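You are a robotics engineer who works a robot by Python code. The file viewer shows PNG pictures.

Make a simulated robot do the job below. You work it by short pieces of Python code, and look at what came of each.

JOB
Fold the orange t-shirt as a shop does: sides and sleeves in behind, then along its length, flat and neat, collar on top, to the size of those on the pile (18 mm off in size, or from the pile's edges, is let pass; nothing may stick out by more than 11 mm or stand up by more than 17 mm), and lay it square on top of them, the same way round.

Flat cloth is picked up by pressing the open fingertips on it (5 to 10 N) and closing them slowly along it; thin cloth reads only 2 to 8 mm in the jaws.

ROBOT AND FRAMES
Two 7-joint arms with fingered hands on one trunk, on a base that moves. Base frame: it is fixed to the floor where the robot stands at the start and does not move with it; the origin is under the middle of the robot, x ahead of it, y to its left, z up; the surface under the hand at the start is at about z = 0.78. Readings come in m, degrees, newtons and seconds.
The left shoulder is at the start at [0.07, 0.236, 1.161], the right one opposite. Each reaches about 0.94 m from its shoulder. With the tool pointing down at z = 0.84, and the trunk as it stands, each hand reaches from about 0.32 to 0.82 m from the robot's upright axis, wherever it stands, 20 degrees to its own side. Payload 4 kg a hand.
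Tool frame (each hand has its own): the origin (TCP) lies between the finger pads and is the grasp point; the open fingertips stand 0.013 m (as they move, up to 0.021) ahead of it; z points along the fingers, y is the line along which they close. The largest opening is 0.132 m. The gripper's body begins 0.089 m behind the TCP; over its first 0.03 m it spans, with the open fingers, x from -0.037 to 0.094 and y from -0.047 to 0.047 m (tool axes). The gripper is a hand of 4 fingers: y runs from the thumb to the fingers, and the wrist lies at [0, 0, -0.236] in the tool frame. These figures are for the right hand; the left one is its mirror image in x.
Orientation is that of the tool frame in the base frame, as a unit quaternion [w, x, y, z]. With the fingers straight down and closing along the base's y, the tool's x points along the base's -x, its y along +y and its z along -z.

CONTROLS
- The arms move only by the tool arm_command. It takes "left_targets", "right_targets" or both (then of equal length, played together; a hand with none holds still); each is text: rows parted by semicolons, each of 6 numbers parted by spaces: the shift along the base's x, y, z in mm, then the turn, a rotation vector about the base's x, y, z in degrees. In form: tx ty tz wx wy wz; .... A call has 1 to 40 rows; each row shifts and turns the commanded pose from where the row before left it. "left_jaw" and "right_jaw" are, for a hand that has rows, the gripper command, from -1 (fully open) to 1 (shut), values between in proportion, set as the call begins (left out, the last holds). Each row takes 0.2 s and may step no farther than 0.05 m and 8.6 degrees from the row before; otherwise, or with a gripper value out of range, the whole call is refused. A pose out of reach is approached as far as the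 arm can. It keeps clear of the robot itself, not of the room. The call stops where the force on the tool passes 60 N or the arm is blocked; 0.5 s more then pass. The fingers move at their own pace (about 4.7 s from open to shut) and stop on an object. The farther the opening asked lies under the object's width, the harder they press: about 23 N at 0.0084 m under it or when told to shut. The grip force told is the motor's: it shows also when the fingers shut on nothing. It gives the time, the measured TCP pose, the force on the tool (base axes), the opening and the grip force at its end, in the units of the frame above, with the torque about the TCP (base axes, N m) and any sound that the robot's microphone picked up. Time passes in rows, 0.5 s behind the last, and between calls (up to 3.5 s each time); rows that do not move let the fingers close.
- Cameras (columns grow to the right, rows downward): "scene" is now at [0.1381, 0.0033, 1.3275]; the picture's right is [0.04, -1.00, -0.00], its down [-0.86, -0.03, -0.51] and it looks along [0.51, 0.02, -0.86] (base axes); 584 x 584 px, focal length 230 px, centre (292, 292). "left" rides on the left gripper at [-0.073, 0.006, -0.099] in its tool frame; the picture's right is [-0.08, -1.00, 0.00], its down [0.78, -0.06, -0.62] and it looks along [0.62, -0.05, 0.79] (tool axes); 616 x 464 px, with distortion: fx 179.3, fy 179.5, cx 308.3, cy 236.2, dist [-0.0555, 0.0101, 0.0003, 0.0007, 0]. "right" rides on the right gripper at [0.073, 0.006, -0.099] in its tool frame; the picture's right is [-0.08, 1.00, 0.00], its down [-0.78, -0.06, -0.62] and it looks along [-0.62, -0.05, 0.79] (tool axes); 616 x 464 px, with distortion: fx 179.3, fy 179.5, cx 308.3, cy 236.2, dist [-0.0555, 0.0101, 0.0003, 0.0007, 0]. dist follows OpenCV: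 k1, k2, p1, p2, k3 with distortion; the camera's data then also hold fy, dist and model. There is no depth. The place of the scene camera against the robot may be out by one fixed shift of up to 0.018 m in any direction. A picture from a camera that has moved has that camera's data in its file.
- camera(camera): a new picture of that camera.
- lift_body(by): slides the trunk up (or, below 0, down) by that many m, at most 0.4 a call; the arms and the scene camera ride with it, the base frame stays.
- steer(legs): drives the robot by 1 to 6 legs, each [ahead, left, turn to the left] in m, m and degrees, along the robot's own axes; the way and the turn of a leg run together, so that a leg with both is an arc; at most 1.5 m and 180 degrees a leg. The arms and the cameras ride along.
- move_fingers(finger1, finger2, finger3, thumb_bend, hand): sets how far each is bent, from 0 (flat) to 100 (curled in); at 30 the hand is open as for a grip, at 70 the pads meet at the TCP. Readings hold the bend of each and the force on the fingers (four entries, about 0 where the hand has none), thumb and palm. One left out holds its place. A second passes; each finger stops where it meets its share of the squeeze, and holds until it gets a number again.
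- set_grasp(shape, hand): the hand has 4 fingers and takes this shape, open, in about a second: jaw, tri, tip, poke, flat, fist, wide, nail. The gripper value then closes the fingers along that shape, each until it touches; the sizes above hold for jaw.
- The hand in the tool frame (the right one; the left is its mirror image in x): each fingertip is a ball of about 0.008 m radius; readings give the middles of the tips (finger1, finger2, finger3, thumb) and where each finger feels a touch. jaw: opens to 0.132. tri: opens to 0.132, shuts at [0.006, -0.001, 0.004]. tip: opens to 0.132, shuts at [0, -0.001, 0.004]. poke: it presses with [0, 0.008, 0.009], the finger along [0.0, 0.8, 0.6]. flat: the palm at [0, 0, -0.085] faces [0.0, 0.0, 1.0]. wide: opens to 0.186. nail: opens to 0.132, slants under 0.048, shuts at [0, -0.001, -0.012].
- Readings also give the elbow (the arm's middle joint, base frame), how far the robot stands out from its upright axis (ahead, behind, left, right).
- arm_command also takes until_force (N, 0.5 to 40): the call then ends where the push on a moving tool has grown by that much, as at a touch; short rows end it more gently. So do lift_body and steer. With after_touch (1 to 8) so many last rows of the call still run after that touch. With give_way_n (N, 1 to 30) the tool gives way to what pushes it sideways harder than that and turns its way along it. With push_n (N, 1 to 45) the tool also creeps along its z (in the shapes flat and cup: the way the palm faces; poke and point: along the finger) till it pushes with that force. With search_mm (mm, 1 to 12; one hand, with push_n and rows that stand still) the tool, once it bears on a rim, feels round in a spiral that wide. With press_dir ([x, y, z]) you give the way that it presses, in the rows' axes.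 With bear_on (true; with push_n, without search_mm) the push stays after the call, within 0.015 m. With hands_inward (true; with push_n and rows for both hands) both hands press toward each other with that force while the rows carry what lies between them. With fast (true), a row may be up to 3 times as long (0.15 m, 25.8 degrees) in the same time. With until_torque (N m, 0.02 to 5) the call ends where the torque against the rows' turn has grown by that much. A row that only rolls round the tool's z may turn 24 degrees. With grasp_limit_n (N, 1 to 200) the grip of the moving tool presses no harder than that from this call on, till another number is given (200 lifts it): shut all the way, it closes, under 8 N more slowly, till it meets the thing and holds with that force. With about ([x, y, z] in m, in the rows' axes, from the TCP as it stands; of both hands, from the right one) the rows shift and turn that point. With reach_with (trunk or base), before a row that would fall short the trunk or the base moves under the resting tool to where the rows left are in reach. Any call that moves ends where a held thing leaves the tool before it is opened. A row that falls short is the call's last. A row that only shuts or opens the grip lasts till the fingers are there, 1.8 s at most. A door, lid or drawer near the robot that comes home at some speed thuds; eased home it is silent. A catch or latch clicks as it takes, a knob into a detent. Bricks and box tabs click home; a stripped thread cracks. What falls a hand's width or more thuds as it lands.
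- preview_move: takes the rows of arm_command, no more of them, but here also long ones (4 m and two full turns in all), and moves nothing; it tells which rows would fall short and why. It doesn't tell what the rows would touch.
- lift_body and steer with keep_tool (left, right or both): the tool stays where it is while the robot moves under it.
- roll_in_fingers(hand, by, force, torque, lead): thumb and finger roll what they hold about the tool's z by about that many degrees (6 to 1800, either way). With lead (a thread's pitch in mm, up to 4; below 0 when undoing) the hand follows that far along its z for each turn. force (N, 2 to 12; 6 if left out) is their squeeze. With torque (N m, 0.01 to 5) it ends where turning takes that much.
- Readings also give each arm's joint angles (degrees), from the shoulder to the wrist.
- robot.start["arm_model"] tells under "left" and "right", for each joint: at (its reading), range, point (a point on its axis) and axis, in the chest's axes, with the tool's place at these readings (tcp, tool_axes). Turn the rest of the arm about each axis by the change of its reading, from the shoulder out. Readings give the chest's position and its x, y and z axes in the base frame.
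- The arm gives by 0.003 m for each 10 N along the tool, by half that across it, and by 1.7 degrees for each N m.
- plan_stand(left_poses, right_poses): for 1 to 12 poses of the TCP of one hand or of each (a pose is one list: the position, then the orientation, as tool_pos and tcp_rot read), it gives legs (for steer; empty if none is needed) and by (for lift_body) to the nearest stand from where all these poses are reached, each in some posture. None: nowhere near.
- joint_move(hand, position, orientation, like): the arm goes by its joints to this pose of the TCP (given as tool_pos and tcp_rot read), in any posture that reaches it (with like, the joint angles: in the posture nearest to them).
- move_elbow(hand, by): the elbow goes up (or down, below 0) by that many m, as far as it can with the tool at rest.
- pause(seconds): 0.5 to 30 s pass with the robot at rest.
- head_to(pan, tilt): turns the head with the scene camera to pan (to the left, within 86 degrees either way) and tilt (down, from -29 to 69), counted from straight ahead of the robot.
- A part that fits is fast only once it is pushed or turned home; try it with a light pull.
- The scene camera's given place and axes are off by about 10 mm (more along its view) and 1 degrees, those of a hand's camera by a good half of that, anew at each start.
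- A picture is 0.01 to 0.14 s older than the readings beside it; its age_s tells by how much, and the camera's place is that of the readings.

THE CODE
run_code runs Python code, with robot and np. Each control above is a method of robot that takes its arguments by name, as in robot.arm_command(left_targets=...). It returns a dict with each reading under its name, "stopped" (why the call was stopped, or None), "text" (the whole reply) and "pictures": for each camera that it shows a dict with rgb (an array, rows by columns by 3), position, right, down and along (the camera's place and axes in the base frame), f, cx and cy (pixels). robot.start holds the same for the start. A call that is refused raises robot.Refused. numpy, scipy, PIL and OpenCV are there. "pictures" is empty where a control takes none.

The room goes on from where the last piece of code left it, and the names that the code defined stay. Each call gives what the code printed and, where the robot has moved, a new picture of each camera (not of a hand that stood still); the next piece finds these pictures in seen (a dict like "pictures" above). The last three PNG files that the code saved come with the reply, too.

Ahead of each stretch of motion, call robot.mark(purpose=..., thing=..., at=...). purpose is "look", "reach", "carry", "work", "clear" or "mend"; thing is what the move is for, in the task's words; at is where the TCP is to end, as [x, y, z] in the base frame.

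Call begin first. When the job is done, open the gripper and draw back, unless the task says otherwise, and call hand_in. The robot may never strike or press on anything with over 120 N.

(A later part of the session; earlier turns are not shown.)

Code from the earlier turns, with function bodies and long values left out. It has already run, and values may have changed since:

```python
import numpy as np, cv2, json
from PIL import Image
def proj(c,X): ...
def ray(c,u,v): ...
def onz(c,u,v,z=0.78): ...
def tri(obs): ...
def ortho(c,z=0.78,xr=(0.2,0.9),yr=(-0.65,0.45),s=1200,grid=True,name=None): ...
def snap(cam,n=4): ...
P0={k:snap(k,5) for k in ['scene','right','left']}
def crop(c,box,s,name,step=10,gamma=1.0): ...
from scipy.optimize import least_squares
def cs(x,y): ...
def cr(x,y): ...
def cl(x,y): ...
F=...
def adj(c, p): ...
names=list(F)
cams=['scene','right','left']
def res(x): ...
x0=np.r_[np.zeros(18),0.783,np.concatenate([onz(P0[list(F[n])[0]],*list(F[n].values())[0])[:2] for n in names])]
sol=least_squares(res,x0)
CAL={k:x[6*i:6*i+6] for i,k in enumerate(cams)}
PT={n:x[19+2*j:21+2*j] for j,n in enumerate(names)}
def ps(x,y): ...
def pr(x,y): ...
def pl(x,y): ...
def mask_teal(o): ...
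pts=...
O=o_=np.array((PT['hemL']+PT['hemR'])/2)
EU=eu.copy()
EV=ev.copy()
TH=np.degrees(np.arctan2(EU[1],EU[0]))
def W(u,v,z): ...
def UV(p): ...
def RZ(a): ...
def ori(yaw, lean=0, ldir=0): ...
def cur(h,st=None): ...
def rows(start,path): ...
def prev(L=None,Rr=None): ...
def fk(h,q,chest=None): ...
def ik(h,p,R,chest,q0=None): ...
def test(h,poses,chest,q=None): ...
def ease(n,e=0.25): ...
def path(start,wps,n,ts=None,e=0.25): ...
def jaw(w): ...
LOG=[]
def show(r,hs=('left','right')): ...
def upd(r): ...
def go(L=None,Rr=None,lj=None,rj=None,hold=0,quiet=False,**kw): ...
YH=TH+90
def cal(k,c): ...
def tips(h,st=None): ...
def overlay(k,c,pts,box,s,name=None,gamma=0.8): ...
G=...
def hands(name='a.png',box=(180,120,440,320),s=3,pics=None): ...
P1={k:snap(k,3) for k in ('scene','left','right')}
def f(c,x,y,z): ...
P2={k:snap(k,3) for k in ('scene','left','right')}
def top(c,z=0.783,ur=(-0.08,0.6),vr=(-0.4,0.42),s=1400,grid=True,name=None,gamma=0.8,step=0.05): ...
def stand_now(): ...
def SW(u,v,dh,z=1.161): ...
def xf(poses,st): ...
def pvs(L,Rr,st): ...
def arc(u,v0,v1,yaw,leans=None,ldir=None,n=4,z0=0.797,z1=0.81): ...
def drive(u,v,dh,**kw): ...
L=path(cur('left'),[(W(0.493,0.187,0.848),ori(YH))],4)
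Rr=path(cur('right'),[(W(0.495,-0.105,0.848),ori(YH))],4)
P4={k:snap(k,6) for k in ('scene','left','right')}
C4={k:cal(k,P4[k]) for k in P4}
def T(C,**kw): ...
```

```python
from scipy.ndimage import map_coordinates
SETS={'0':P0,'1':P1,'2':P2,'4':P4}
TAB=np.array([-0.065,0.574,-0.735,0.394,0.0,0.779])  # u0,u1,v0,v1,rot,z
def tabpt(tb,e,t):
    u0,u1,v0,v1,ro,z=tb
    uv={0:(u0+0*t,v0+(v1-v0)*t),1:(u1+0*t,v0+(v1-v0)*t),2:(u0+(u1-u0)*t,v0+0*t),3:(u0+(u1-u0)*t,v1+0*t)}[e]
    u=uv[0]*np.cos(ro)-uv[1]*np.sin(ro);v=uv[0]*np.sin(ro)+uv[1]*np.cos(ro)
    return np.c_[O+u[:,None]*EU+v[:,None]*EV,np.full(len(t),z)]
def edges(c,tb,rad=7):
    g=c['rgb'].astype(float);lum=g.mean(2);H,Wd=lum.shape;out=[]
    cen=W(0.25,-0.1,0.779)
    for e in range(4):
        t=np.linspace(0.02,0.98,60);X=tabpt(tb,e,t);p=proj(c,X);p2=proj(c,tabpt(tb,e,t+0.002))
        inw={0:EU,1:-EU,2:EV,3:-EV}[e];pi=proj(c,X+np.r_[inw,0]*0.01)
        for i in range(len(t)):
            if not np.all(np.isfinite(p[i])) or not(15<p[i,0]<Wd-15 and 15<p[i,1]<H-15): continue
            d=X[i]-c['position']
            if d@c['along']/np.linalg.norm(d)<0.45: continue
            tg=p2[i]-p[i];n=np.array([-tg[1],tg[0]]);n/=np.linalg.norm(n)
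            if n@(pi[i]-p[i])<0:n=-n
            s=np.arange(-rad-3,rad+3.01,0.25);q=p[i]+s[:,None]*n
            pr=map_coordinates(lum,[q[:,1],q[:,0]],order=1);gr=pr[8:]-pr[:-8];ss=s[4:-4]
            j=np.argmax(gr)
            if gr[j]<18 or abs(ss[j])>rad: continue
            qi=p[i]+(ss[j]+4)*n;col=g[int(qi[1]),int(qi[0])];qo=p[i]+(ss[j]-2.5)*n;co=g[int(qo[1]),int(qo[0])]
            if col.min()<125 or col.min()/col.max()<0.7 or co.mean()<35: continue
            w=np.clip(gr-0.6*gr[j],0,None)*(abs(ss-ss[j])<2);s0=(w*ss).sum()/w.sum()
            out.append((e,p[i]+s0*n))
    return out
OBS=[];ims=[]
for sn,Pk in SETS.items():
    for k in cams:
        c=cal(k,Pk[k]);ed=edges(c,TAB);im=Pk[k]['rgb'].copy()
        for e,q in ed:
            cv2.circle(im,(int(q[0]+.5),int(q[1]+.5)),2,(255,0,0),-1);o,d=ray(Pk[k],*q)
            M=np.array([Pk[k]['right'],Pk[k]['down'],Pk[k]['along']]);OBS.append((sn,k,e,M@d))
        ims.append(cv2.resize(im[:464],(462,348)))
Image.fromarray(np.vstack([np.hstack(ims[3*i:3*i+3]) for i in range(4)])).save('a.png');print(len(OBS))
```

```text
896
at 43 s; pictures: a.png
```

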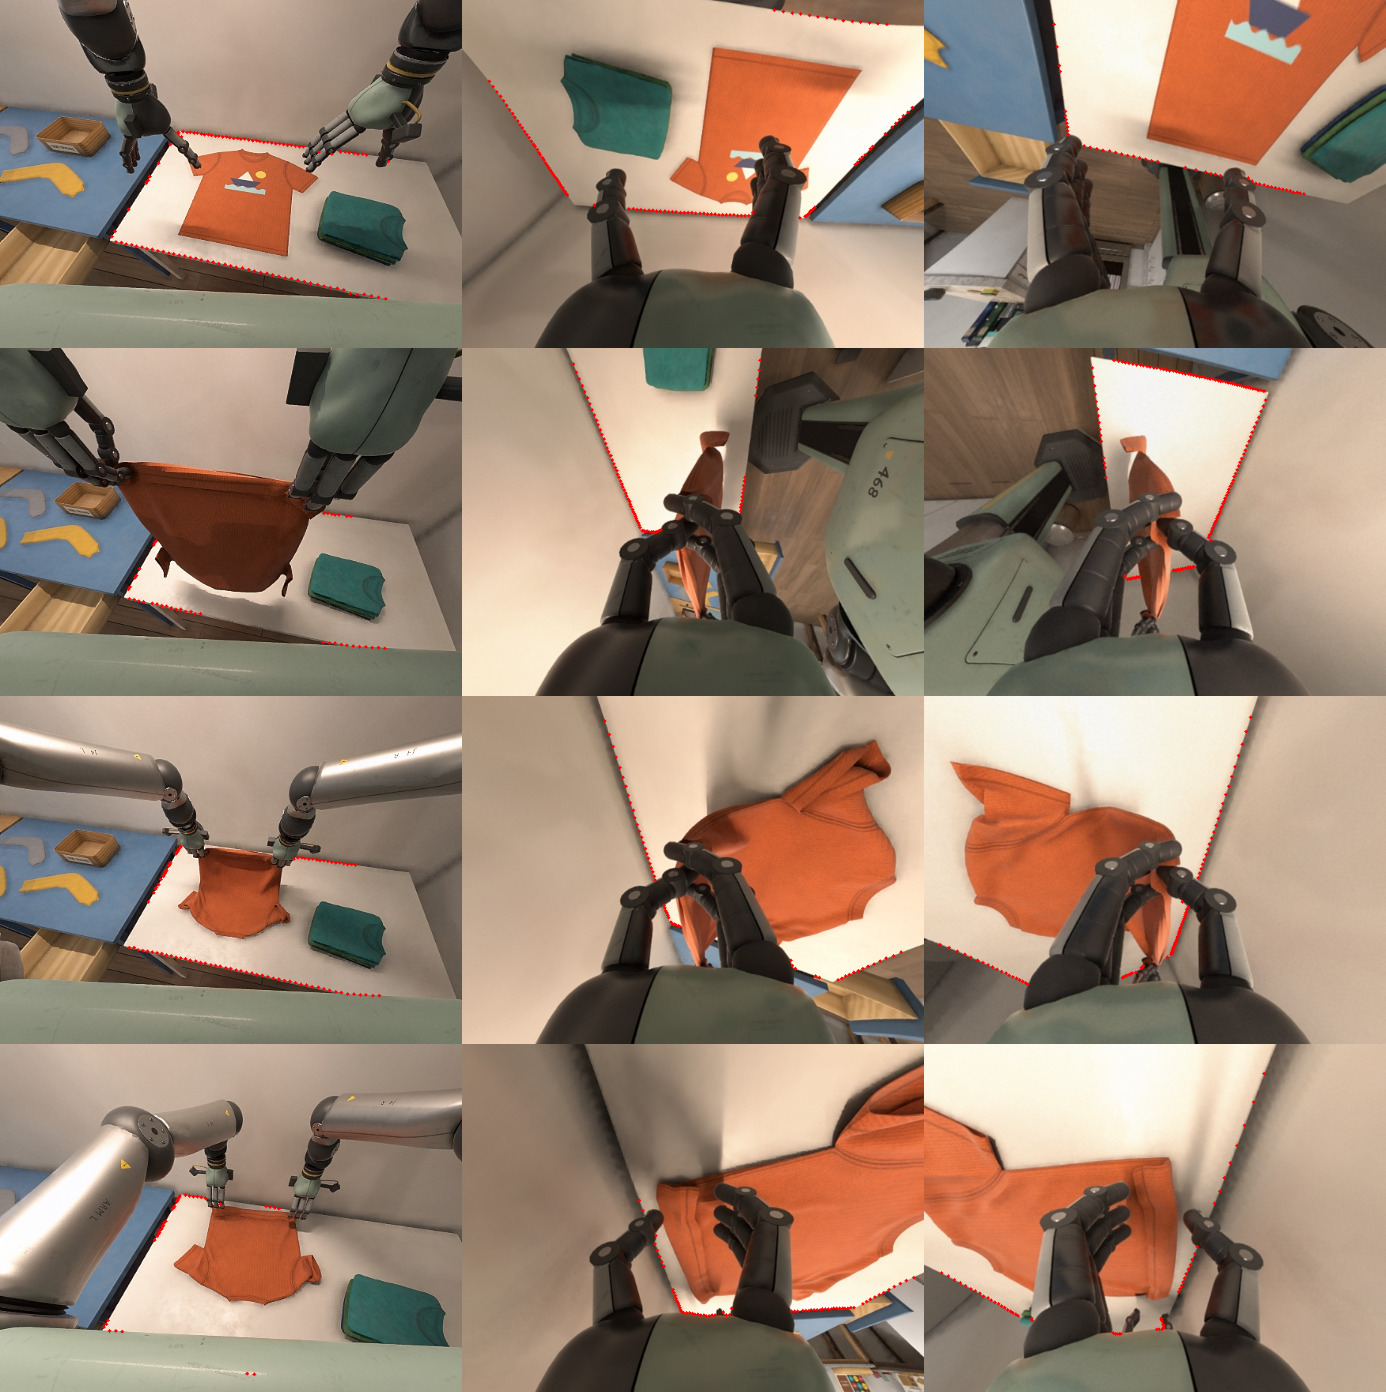

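```python
HOV=LOG[0]['pictures']
keys=[(sn,k) for sn in SETS for k in cams]+[('h','left'),('h','right')]
IMG={**{(sn,k):SETS[sn][k] for sn in SETS for k in cams},('h','left'):HOV['left'],('h','right'):HOV['right']}
G={}
for sn,k,e,d in OBS: G.setdefault((sn,k,e),[]).append(d)
G={k:np.array(v) for k,v in G.items()}
fn=[n for n in names if not n.startswith('tab')]
def unpack(x):
    mount={k:x[6*i:6*i+6] for i,k in enumerate(cams)};tb=x[18:24]
    per={k:x[24+6*i:30+6*i] for i,k in enumerate(keys)};pts=x[24+6*len(keys):].reshape(-1,2)
    return mount,tb,per,pts
def res2(x):
    mount,tb,per,pts=unpack(x);C={k:adj(IMG[k],mount[k[1]]+per[k]) for k in keys};r=[]
    for (sn,k,e),D in G.items():
        c=C[(sn,k)];A=tabpt(tb,e,np.array([0.,1]))-c['position'];n=np.cross(A[0],A[1]);n/=np.linalg.norm(n)
        M=np.array([c['right'],c['down'],c['along']]);rr=(D@(M@n))*200/0.7
        rr=np.sign(rr)*np.sqrt(np.log1p(rr**2));r+=list(rr*min(1,np.sqrt(8/len(D))))
    for j,n in enumerate(fn):
        X=np.array([*pts[j],tb[5]+0.003])
        for k,uv in F[n].items(): r+=list((proj(C[('0',k)],X)-uv)/0.5)
        if n=='hemL': r+=list((proj(C[('h','left')],X)-(275,155.5))/0.7)
        if n=='hemR': r+=list((proj(C[('h','right')],X)-(348.5,166))/0.7)
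    r+=list(x[0:3]/0.012)+list(x[3:6]/0.015)
    for i in (1,2): r+=list(x[6*i:6*i+3]/0.004)+list(x[6*i+3:6*i+6]/0.009)
    for k in keys:
        s=(0.001,0.001) if k[1]=='scene' else (0.0025,0.005)
        r+=list(per[k][:3]/s[0])+list(per[k][3:]/s[1])
    r.append((tb[5]-0.780)/0.002)
    return np.array(r)
x0=np.r_[np.concatenate([CAL[k] for k in cams]),TAB,np.zeros(6*len(keys)),np.concatenate([PT[n] for n in fn])]
sol=least_squares(res2,x0,x_scale=0.01,max_nfev=30);mount,tb,per,pts=unpack(sol.x)
print(sol.cost,tb)
for k in cams: print(k,mount[k][:3]*1000,np.degrees(mount[k][3:]))
for k in keys: print(k,(per[k][:3]*1000).round(1),np.degrees(per[k][3:]).round(2))
for j,n in enumerate(fn): print(n,UV(pts[j]).round(4))
```

```text
Traceback (most recent call last):
  File "code27", line 4, in <module>
    IMG={**{(sn,k):SETS[sn][k] for sn in SETS for k in cams},('h','left'):HOV['left'],('h','right'):HOV['right']}
                                                                          ~~~^^^^^^^^
KeyError: 'left'
at 43 s; pictures: none, as the robot has not moved
```

```python
keys=[(sn,k) for sn in SETS for k in cams]
IMG={(sn,k):SETS[sn][k] for sn in SETS for k in cams}
G={}
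for sn,k,e,d in OBS: G.setdefault((sn,k,e),[]).append(d)
G={k:np.array(v) for k,v in G.items()}
fn=[n for n in names if not n.startswith('tab')]
def unpack(x):
    mount={k:x[6*i:6*i+6] for i,k in enumerate(cams)};tb=x[18:24]
    per={k:x[24+6*i:30+6*i] for i,k in enumerate(keys)};pts=x[24+6*len(keys):].reshape(-1,2)
    return mount,tb,per,pts
def res2(x):
    mount,tb,per,pts=unpack(x);C={k:adj(IMG[k],mount[k[1]]+per[k]) for k in keys};r=[]
    for (sn,k,e),D in G.items():
        c=C[(sn,k)];A=tabpt(tb,e,np.array([0.,1]))-c['position'];n=np.cross(A[0],A[1]);n/=np.linalg.norm(n)
        M=np.array([c['right'],c['down'],c['along']]);rr=(D@(M@n))*200/0.7
        rr=np.sign(rr)*np.sqrt(np.log1p(rr**2));r+=list(rr*min(1,np.sqrt(8/len(D))))
    for j,n in enumerate(fn):
        X=np.array([*pts[j],tb[5]+0.003])
        for k,uv in F[n].items(): r+=list((proj(C[('0',k)],X)-uv)/0.5)
    r+=list(x[0:3]/0.012)+list(x[3:6]/0.015)
    for i in (1,2): r+=list(x[6*i:6*i+3]/0.004)+list(x[6*i+3:6*i+6]/0.009)
    for k in keys:
        s=(0.001,0.001) if k[1]=='scene' else (0.0025,0.005)
        r+=list(per[k][:3]/s[0])+list(per[k][3:]/s[1])
    r.append((tb[5]-0.780)/0.002)
    return np.array(r)
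x0=np.r_[np.concatenate([CAL[k] for k in cams]),TAB,np.zeros(6*len(keys)),np.concatenate([PT[n] for n in fn])]
sol=least_squares(res2,x0,x_scale=0.01,max_nfev=30);mount,tb,per,pts=unpack(sol.x)
print(sol.cost,tb)
for k in cams: print(k,mount[k][:3]*1000,np.degrees(mount[k][3:]))
for k in keys: print(k,(per[k][:3]*1000).round(1),np.degrees(per[k][3:]).round(2))
for j,n in enumerate(fn): print(n,UV(pts[j]).round(4))
```

```text
58.79563652004078 [-0.0694  0.5747 -0.734   0.4002 -0.003   0.779 ]
scene [ -2.3338   5.8867 -13.1998] [-0.3467 -0.7815 -0.3413]
right [ 1.9868  2.2505 -3.7247] [-0.0524 -0.3483  0.3674]
left [-0.8352 -1.0969  1.0209] [-0.3026 -0.5887 -0.073 ]
('0', 'scene') [-0.   0.1 -0.2] [ 0. -0. -0.]
('0', 'right') [ 1.4  2.4 -1.1] [-0.13  0.06  0.29]
('0', 'left') [0.6 0.4 0.5] [-0.31  0.1  -0.16]
('1', 'scene') [ 0.2 -0.1  0.1] [0.   0.01 0.  ]
('1', 'right') [0.  0.2 0.2] [-0.14  0.    0.05]
('1', 'left') [ 0.3 -1.2  0.7] [ 0.17 -0.05 -0.08]
('2', 'scene') [ 0.1 -0.   0.1] [0.   0.01 0.  ]
('2', 'right') [-0.9 -1.3 -0.2] [ 0.2 -0.1 -0.1]
('2', 'left') [-0.7  0.  -0.9] [ 0.28 -0.29  0.12]
('4', 'scene') [-0.2  0.1 -0. ] [-0.01 -0.01 -0.  ]
('4', 'right') [ 0.2 -0.4 -0.3] [ 0.06 -0.06 -0.13]
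('4', 'left') [-0.5  0.4  0.1] [-0.23  0.05  0.1 ]
hemL [-0.0009  0.1842]
hemR [-0.0021 -0.1795]
waveL [0.2377 0.0821]
waveR [ 0.2372 -0.0788]
boatR [ 0.2997 -0.0552]
sun [ 0.3444 -0.0479]
sail [0.3531 0.0082]
pitR [ 0.291  -0.1806]
slRlow [ 0.2755 -0.2181]
slRtip [ 0.3747 -0.2799]
slLlow [0.2772 0.2218]
colL [0.4967 0.0589]
colR [ 0.4965 -0.0568]
pitL [0.2911 0.1842]
slLtip [0.3735 0.2807]
shR [ 0.4498 -0.1527]
shL [0.4519 0.1508]
at 43 s; pictures: none, as the robot has not moved
```

```python
CAL={k:mount[k].copy() for k in cams}
C4={k:cal(k,P4[k]) for k in P4}
def uvz(c,x,y,z=0.783): return UV(onz(c,x,y,z))
for n,p in dict(colL=(290,343.5),colR=(334,348),pitL=(257.5,272),pitR=(379.5,283.5),shL=(255.5,320.5),shR=(372.5,330),sideL=(268,222),sideR=(372.5,238)).items(): print(n,uvz(C4['scene'],*p).round(4))
robot.mark(purpose='mend',thing='draw the orange t-shirt nearer by its shoulders',at=list(map(float,W(0.06,-0.08,0.797))))
r=drive(-0.29,-0.015,-TH+0.5)
y2=YH+6
tl=(W(0.178,0.106,0.83),ori(y2));tr=(W(0.198,-0.085,0.83),ori(y2))
ml=(W(0.28,0.14,0.86),ori(YH+3));mr=(W(0.29,-0.095,0.86),ori(YH+3))
L=path(cur('left'),[ml,tl],12);Rr=path(cur('right'),[mr,tr],12)
pv=prev(L,Rr);print(pv['text'][:300])
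if pv['text'].startswith('every'):
    r=go(L,Rr)
```

```text
colL [0.1036 0.0581]
colR [ 0.1161 -0.0486]
pitL [0.2912 0.1993]
pitR [ 0.3275 -0.1492]
shL [0.1434 0.1592]
shR [ 0.1831 -0.1371]
sideL [0.4952 0.2251]
sideR [ 0.497  -0.1211]
t 44.6 stopped: None
  left [0.7668 0.1402 0.8477] uv [0.3954 0.1872] F [-0.1, -0.1, -0.5] w 0.0498 g 0.1 ff [0.0, 0.0, 0.0, 0.0, 0.0, 0.1] q [ 100   -9 -141   32  -65   48  -52]
  right [ 0.719  -0.1499  0.8475] uv [ 0.3965 -0.1068] F [0.3, 0.2, 0.0] w 0.0495 g 0.1 ff [0.1, 0.0, 0.0, 0.0, 0.0, 0.1] q [ 106   18 -125   65  -69   26  -33]
base [0.0595, 0.0618, 0.2] [-0.289 -0.008] 9.8
every row is in reach
left fingertips at the last pose, as now bent (base frame): [[0.507, 0.121, 0.825], [0.506, 0.098, 0.825], [0.504, 0.075, 0.825], [0.574, 0.093, 0.827]]
right fingertips at the last pose, as now bent (base frame): [[0.492, -0.116, 0.825], [0.493, -0.093, 0.825], [0.495, -0.07, 
t 48.1 stopped: None
  left [0.5395 0.0953 0.8305] uv [0.1787 0.1052] F [-0.1, -0.1, 0.0] w 0.0498 g 0.1 ff [0.0, 0.0, 0.0, 0.0, 0.0, 0.0] q [ 105   15 -112  104  -69   10   -6]
  right [ 0.5267 -0.0953  0.8303] uv [ 0.1978 -0.0849] F [0.5, 0.2, -0.2] w 0.0495 g 0.0 ff [0.0, 0.1, 0.0, 0.0, 0.0, 0.1] q [ 108   33 -116  115  -69    7   -6]
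at 48 s; pictures: scene, right, left
```

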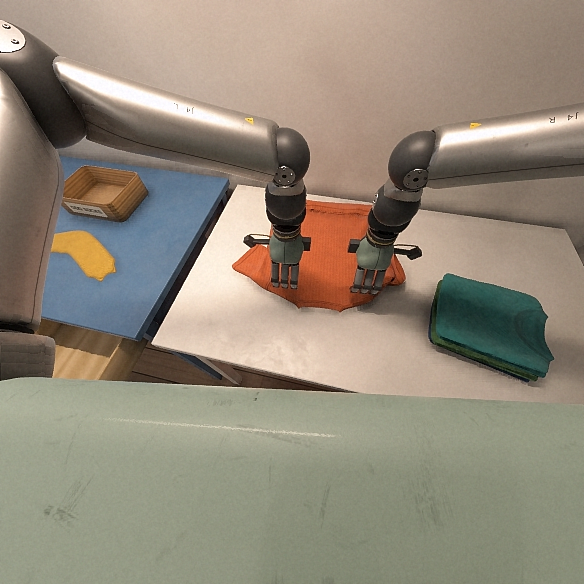

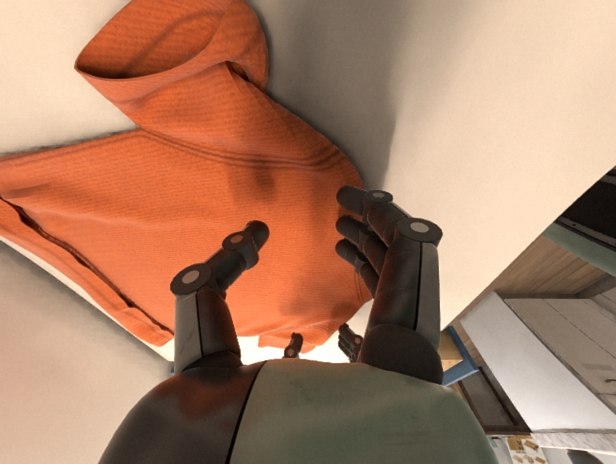

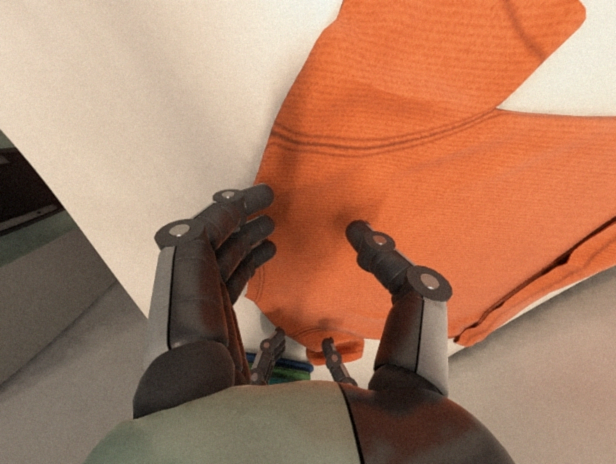

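```python
P5={k:seen[k] for k in seen}
tl=(W(0.179,0.105,0.799),ori(y2));tr=(W(0.198,-0.085,0.799),ori(y2))
r=go(path(cur('left'),[tl],3),path(cur('right'),[tr],3),quiet=True)
sl,sr=cur('left'),cur('right')
el=W(0.065,0.121,sl[0][2]);er=W(0.065,-0.074,sr[0][2])
L=[sl]*4+path(sl,[(el,ori(YH))],14);Rr=[sr]*4+path(sr,[(er,ori(YH))],14)
r=go(L,Rr,push_n=4)
P6={k:snap(k,2) for k in cams};top(cal('scene',P6['scene']),name='b.png')
```

```text
t 53.3 stopped: None
  left [0.4307 0.13   0.7961] uv [0.0657 0.1213] F [1.4, -0.6, 4.0] w 0.0502 g 0.1 ff [0.1, 0.0, 0.0, 0.0, 0.1, 0.0] q [ 102   21 -113  126  -68   -2    3]
  right [ 0.3984 -0.0622  0.7967] uv [ 0.0658 -0.0736] F [1.8, -0.6, 4.2] w 0.0502 g 0.2 ff [0.1, 0.1, 0.0, 0.0, 0.0, 0.0] q [ 101   29 -114  136  -70   -6   23]
at 53 s; pictures: scene, right, left, b.png
```

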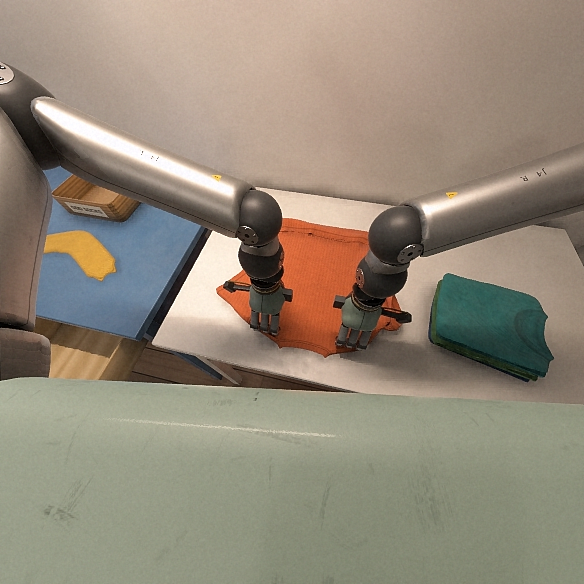

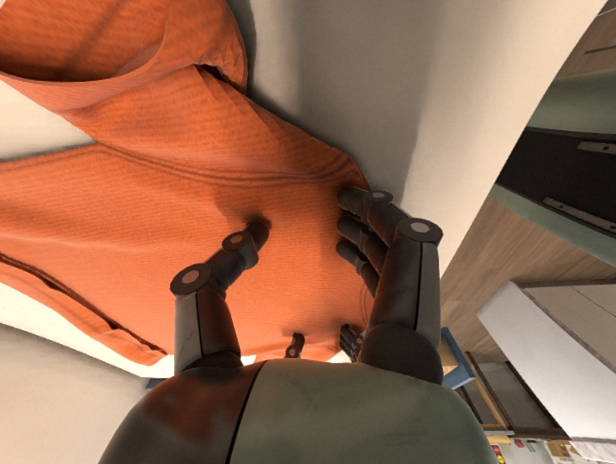

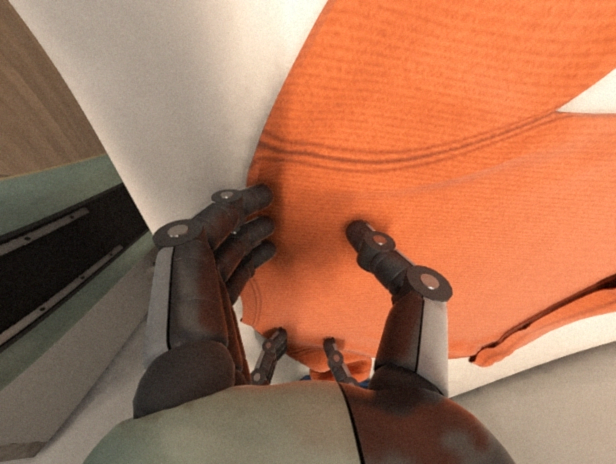

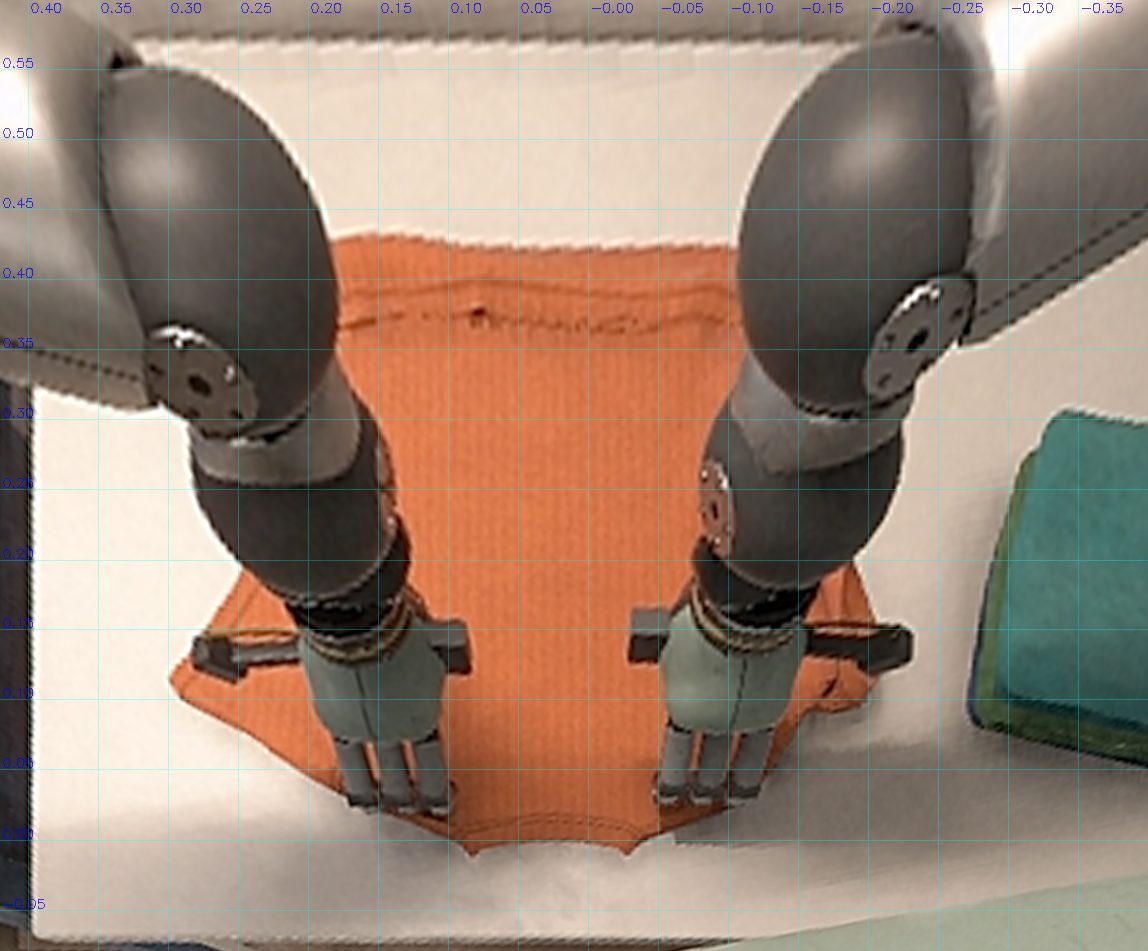

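```python
def bytip(p,R,tip=(0,0.033,0.005)): return (np.array(p)-R.apply(tip),R)
robot.mark(purpose='mend',thing='roll out the turned-back hem',at=list(map(float,W(0.52,-0.08,0.815))))
VL,VR=0.135,-0.075
def wl(v): return [(W(0.08,v,0.825),ori(YH,2,TH)),bytip(W(0.27,v,0.825),ori(YH,20,TH)),bytip(W(0.33,v,0.799),ori(YH,25,TH))]
L=path(cur('left'),wl(VL),14,ts=[0,0.15,0.75,1]);Rr=path(cur('right'),wl(VR),14,ts=[0,0.15,0.75,1])
endL=bytip(W(0.49,VL,0.795),ori(YH,30,TH));endR=bytip(W(0.49,VR,0.795),ori(YH,30,TH))
pv=prev(L+[endL],Rr+[endR]);print(pv['text'][:500])
if pv['text'].startswith('every'):
    r=go(L,Rr)
    r=go([],[],hold=6,push_n=1.5)
    for h in ('left','right'): print(h,np.c_[UV(tips(h)),tips(h)[:,2]].round(4))
    hands()
```

```text
every row is in reach
left fingertips at the last pose, as now bent (base frame): [[0.854, 0.096, 0.794], [0.85, 0.073, 0.794], [0.847, 0.05, 0.794], [0.907, 0.063, 0.829]]
right fingertips at the last pose, as now bent (base frame): [[0.812, -0.157, 0.794], [0.816, -0.134, 0.794], [0.82, -0.111, 0.793], [0.874, -0.144, 0.828]]
t 56.6 stopped: None
  left [0.7199 0.095  0.8162] uv [0.3567 0.1348] F [0.1, -0.3, -0.2] w 0.0502 g 0.1 ff [0.0, 0.0, 0.1, 0.0, 0.0, 0.0] q [ 100   14 -116   87  -56  -11  -27]
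  right [ 0.6853 -0.1125  0.8159] uv [ 0.357  -0.0755] F [0.2, 0.4, -0.2] w 0.0498 g 0.1 ff [0.1, 0.1, 0.0, 0.0, 0.1, 0.0] q [ 104   28 -120  101  -61  -17  -10]
t 58.3 stopped: None
  left [0.722  0.0949 0.8132] uv [0.3588 0.1351] F [0.2, -0.4, -0.1] w 0.0502 g 0.1 ff [0.0, 0.0, 0.0, 0.1, 0.0, 0.0] q [ 100   14 -116   86  -55  -11  -28]
  right [ 0.6876 -0.113   0.8127] uv [ 0.3594 -0.0756] F [0.5, 0.7, -0.4] w 0.0498 g 0.1 ff [0.0, 0.0, 0.0, 0.0, 0.0, 0.1] q [ 104   28 -120  100  -60  -17  -10]
left [[0.3308 0.1575 0.7947]
 [0.3314 0.1344 0.7942]
 [0.3313 0.1123 0.795 ]
 [0.3923 0.1361 0.8258]]
right [[ 0.3317 -0.0991  0.7937]
 [ 0.3314 -0.0749  0.7943]
 [ 0.3322 -0.0525  0.7928]
 [ 0.3929 -0.076   0.8239]]
at 58 s; pictures: scene, right, left, a.png
```

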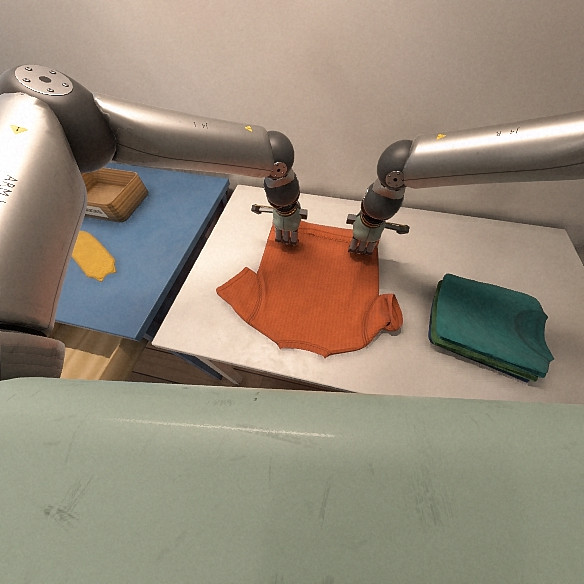

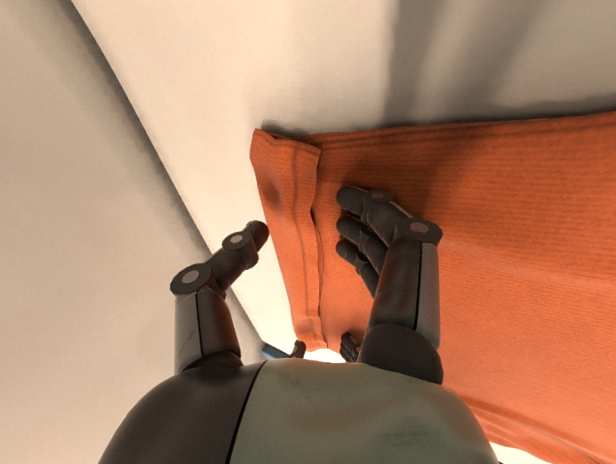

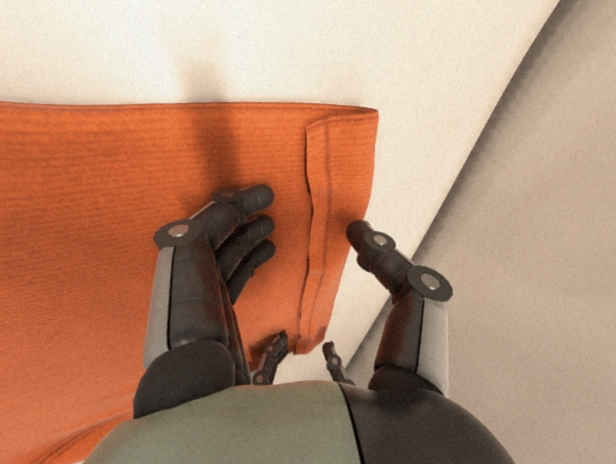

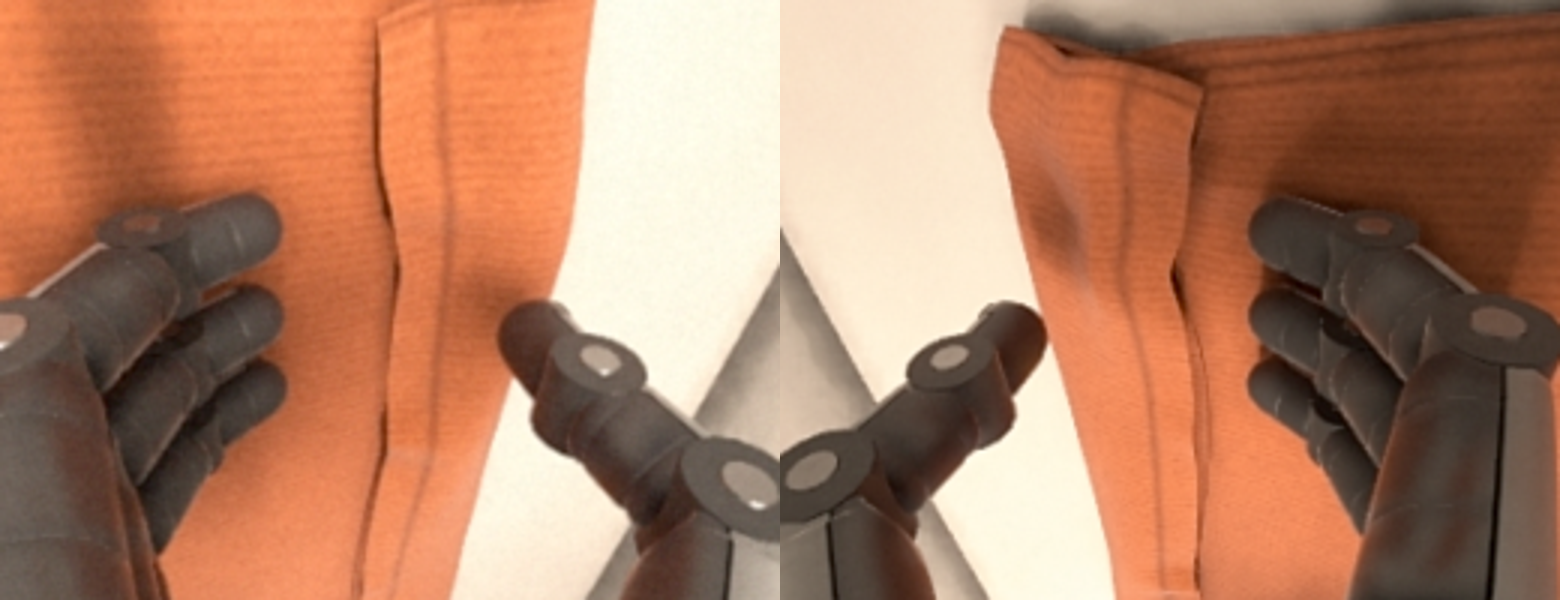

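```python
r=go([],[],hold=7,push_n=2)
for h in ('left','right'): print(h,np.c_[UV(tips(h)),tips(h)[:,2]].round(4))
```

```text
t 60.2 stopped: None
  left [0.7232 0.0945 0.8095] uv [0.36   0.1349] F [-0.4, 0.0, 1.8] w 0.0502 g 0.2 ff [0.1, 0.0, 0.1, 0.1, 0.0, 0.1] q [ 100   14 -117   85  -55  -11  -28]
  right [ 0.6892 -0.1129  0.8084] uv [ 0.3609 -0.0753] F [0.3, 0.1, 1.1] w 0.0498 g 0.1 ff [0.1, 0.0, 0.0, 0.0, 0.1, 0.0] q [ 103   28 -120   99  -60  -17  -11]
left [[0.332  0.1573 0.7911]
 [0.3317 0.1348 0.791 ]
 [0.3325 0.1121 0.7914]
 [0.3936 0.1359 0.822 ]]
right [[ 0.3332 -0.0988  0.7895]
 [ 0.333  -0.0746  0.7901]
 [ 0.3333 -0.0521  0.7897]
 [ 0.3945 -0.0756  0.8195]]
at 60 s; pictures: scene, right, left
```

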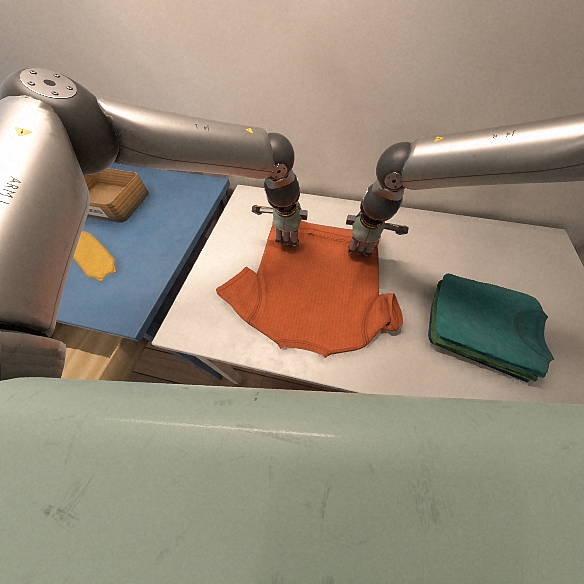

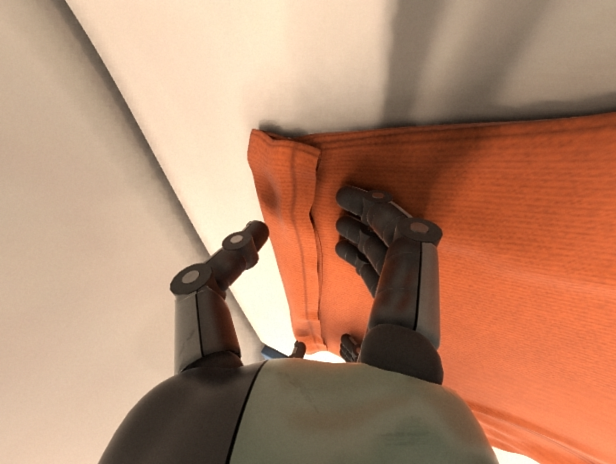

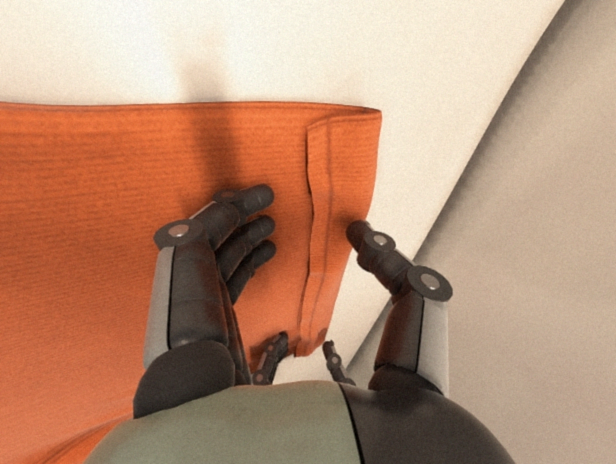

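```python
def slide(h,du,dz,n,e=0.25):
    s=cur(h);d=np.r_[EU*du,0];up=(s[0]+[0,0,dz],s[1]);return ([up] if dz else [])+path(up,[(up[0]+d,s[1])],n,e=e)
r=go(slide('left',0.085,0.0025,9),slide('right',0.085,0.0025,9))
hands()
```

```text
t 62.7 stopped: None
  left [0.8074 0.0806 0.8109] uv [0.4454 0.1352] F [-0.1, -0.4, 0.0] w 0.0502 g 0.1 ff [0.0, 0.1, 0.0, 0.0, 0.1, 0.0] q [  96    4 -118   59  -52   -1  -40]
  right [ 0.774  -0.1276  0.8102] uv [ 0.447  -0.0757] F [0.3, 0.3, -0.5] w 0.0498 g 0.1 ff [0.0, 0.1, 0.1, 0.0, 0.0, 0.1] q [ 100   23 -120   79  -56   -9  -24]
at 63 s; pictures: scene, right, left, a.png
```

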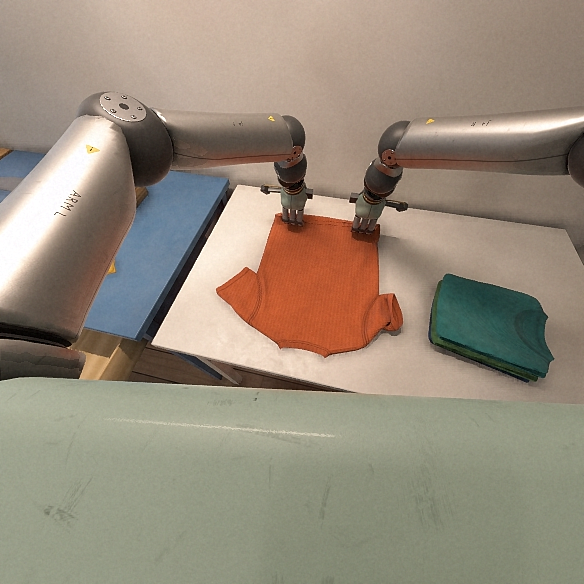

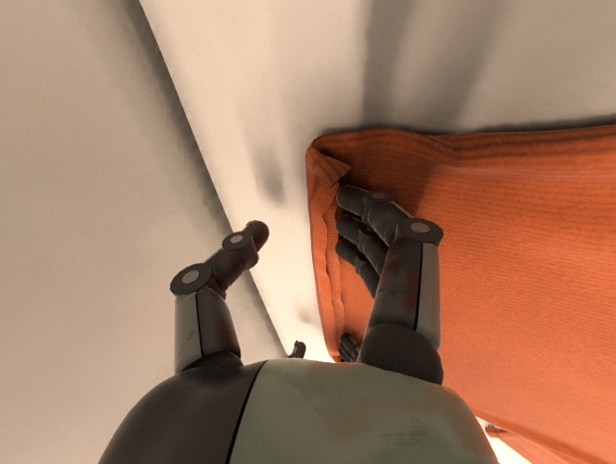

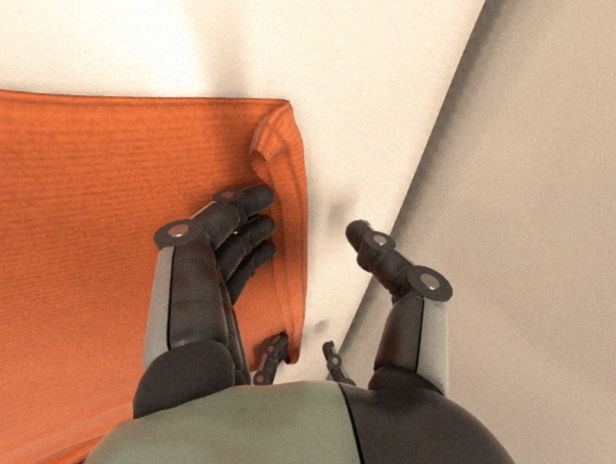

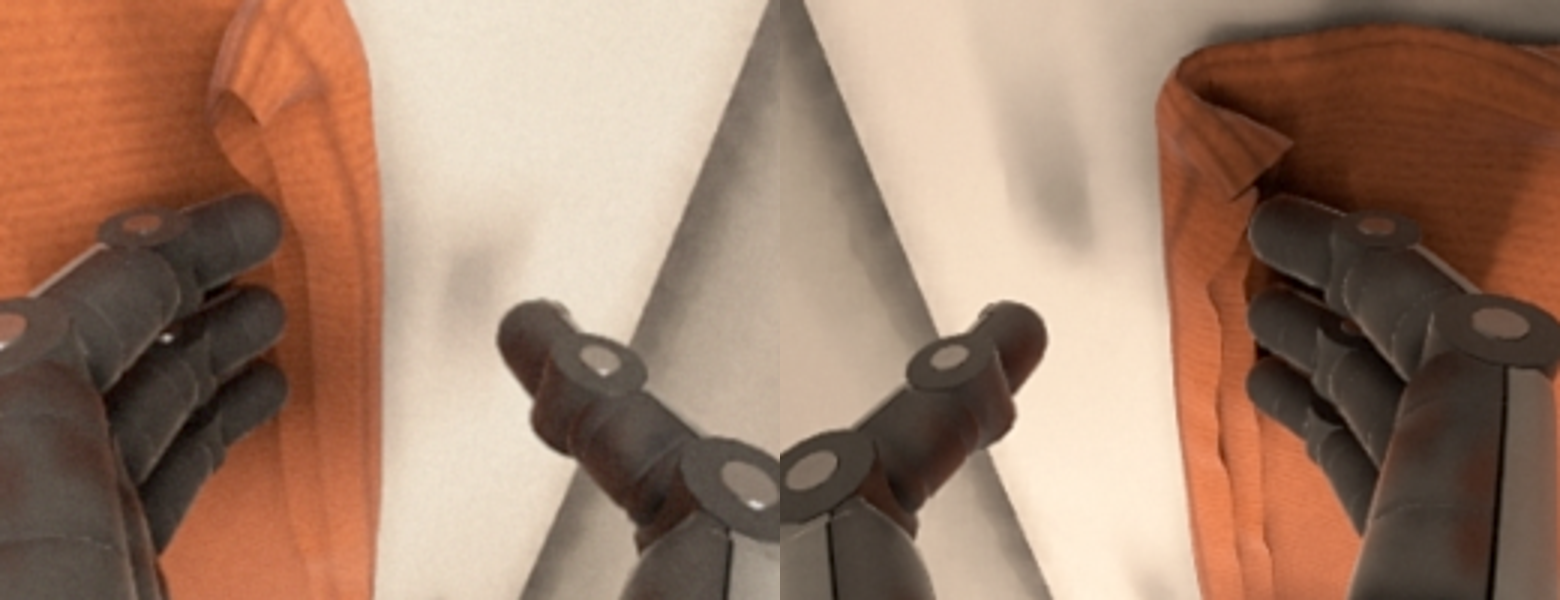

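```python
L=slide('left',0.07,0,8);Rr=slide('right',0.07,0,8)
pv=prev(L,Rr);print(pv['text'][:500])
if pv['text'].startswith('every'):
    r=go(L,Rr)
    hands(box=(180,60,440,320))
```

```text
every row is in reach
left fingertips at the last pose, as now bent (base frame): [[0.853, 0.096, 0.793], [0.849, 0.073, 0.793], [0.845, 0.051, 0.793], [0.909, 0.063, 0.823]]
right fingertips at the last pose, as now bent (base frame): [[0.812, -0.157, 0.791], [0.816, -0.134, 0.791], [0.82, -0.111, 0.79], [0.876, -0.144, 0.821]]
t 65.7 stopped: None
  left [0.8781 0.0689 0.811 ] uv [0.517  0.1354] F [-0.1, -0.4, -0.1] w 0.0502 g 0.3 ff [0.1, 0.1, 0.0, 0.0, 0.0, 0.0] q [  87  -17 -144   14  -43   32  -40]
  right [ 0.8428 -0.1391  0.81  ] uv [ 0.5168 -0.0756] F [-0.1, 0.6, -0.1] w 0.0498 g 0.1 ff [0.1, 0.0, 0.0, 0.0, 0.0, 0.0] q [  97   15 -121   56  -53    0  -34]
at 66 s; pictures: scene, right, left, a.png
```

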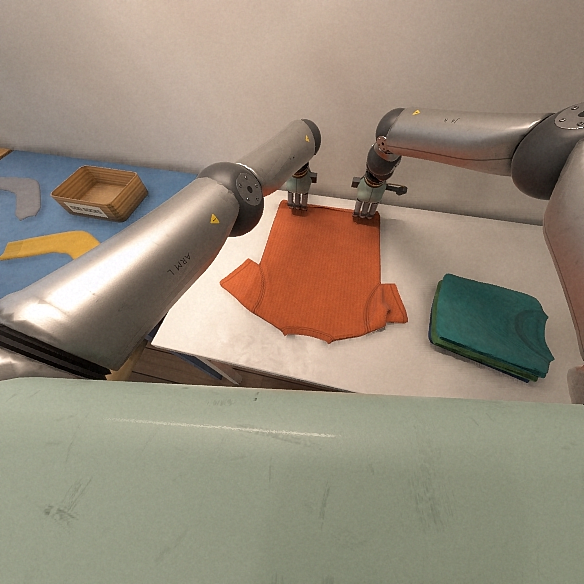

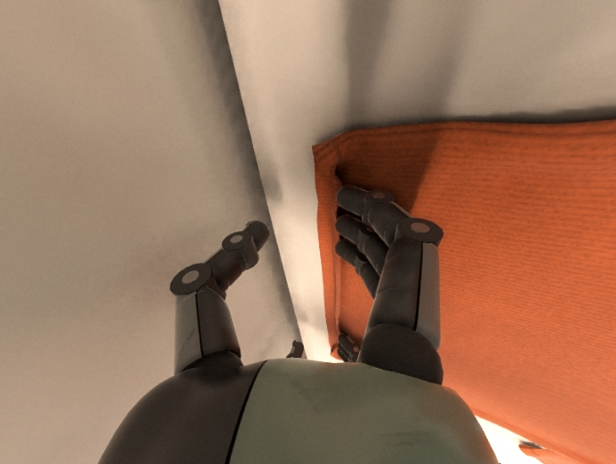

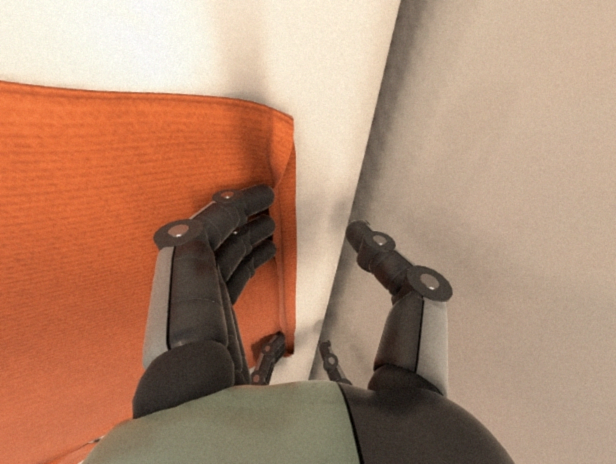

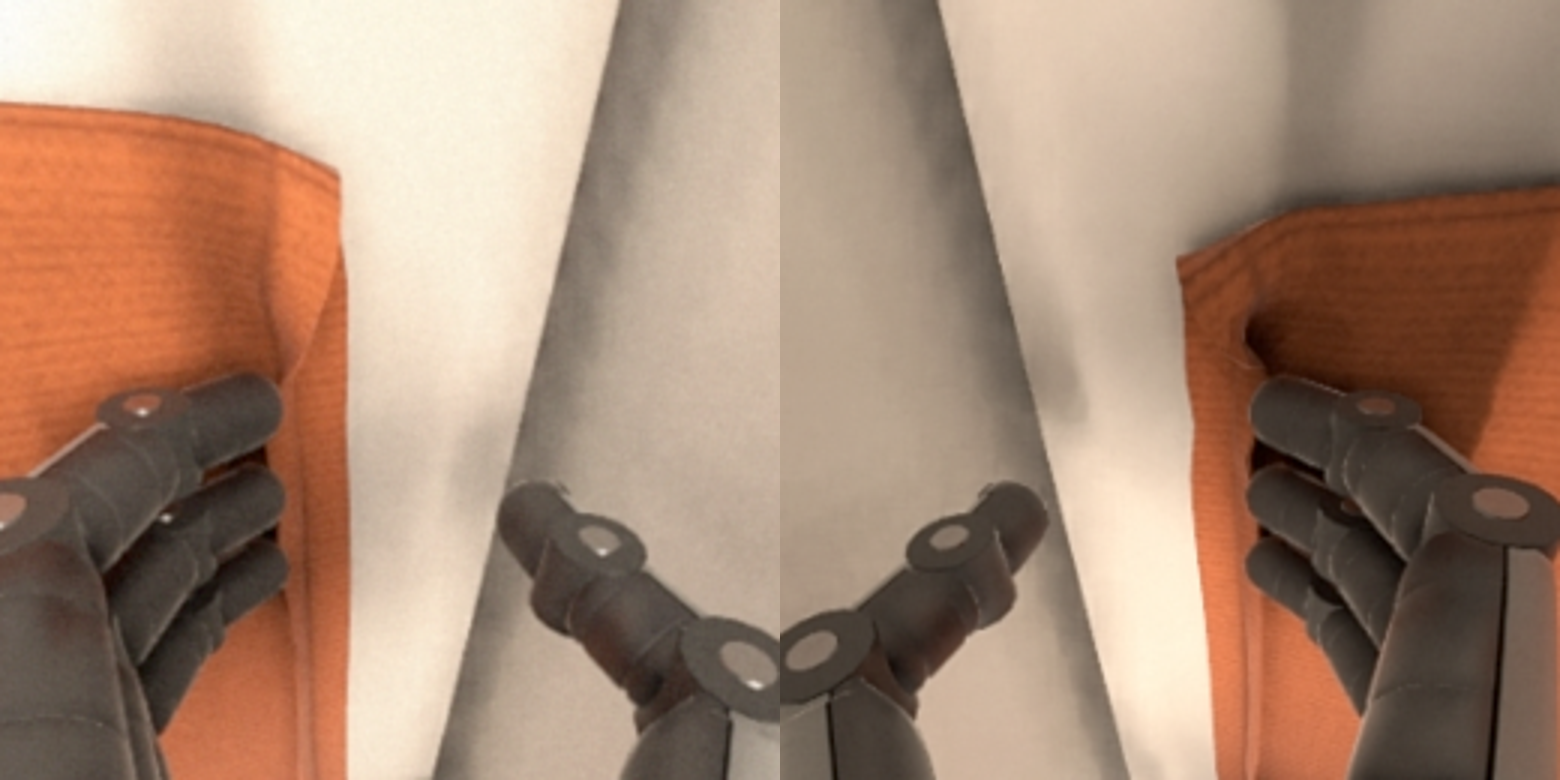

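```python
robot.mark(purpose='clear',thing='hem of the orange t-shirt',at=list(map(float,W(0.40,-0.09,0.93))))
L=path(cur('left'),[(W(0.518,0.135,0.84),ori(YH,27,TH)),(W(0.38,0.2,0.93),ori(YH-15,10,TH))],11,ts=[0,0.25,1])
Rr=path(cur('right'),[(W(0.518,-0.076,0.84),ori(YH,27,TH)),(W(0.40,-0.09,0.93),ori(YH-15,10,TH))],11,ts=[0,0.25,1])
pv=prev(L,Rr);print(pv['text'][:300])
if pv['text'].startswith('every'):
    r=go(L,Rr)
    P7={k:snap(k,4) for k in cams};top(cal('scene',P7['scene']),name='b.png')
```

```text
every row is in reach
left fingertips at the last pose, as now bent (base frame): [[0.733, 0.19, 0.921], [0.724, 0.169, 0.92], [0.714, 0.148, 0.919], [0.784, 0.141, 0.933]]
right fingertips at the last pose, as now bent (base frame): [[0.687, -0.141, 0.918], [0.697, -0.12, 0.919], [0.707, -0.099, 0.
t 69.1 stopped: None
  left [0.7526 0.155  0.9301] uv [0.379  0.1994] F [0.1, -0.1, -0.2] w 0.0502 g 0.0 ff [0.0, 0.1, 0.0, 0.1, 0.0, 0.0] q [ 112   11 -119   65  -68   22  -59]
  right [ 0.7257 -0.1338  0.9294] uv [ 0.4004 -0.0898] F [0.6, 0.4, -0.1] w 0.0498 g 0.2 ff [0.0, 0.1, 0.0, 0.0, 0.1, 0.0] q [ 113   24 -116   77  -73   14  -12]
at 69 s; pictures: scene, right, left, b.png
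```

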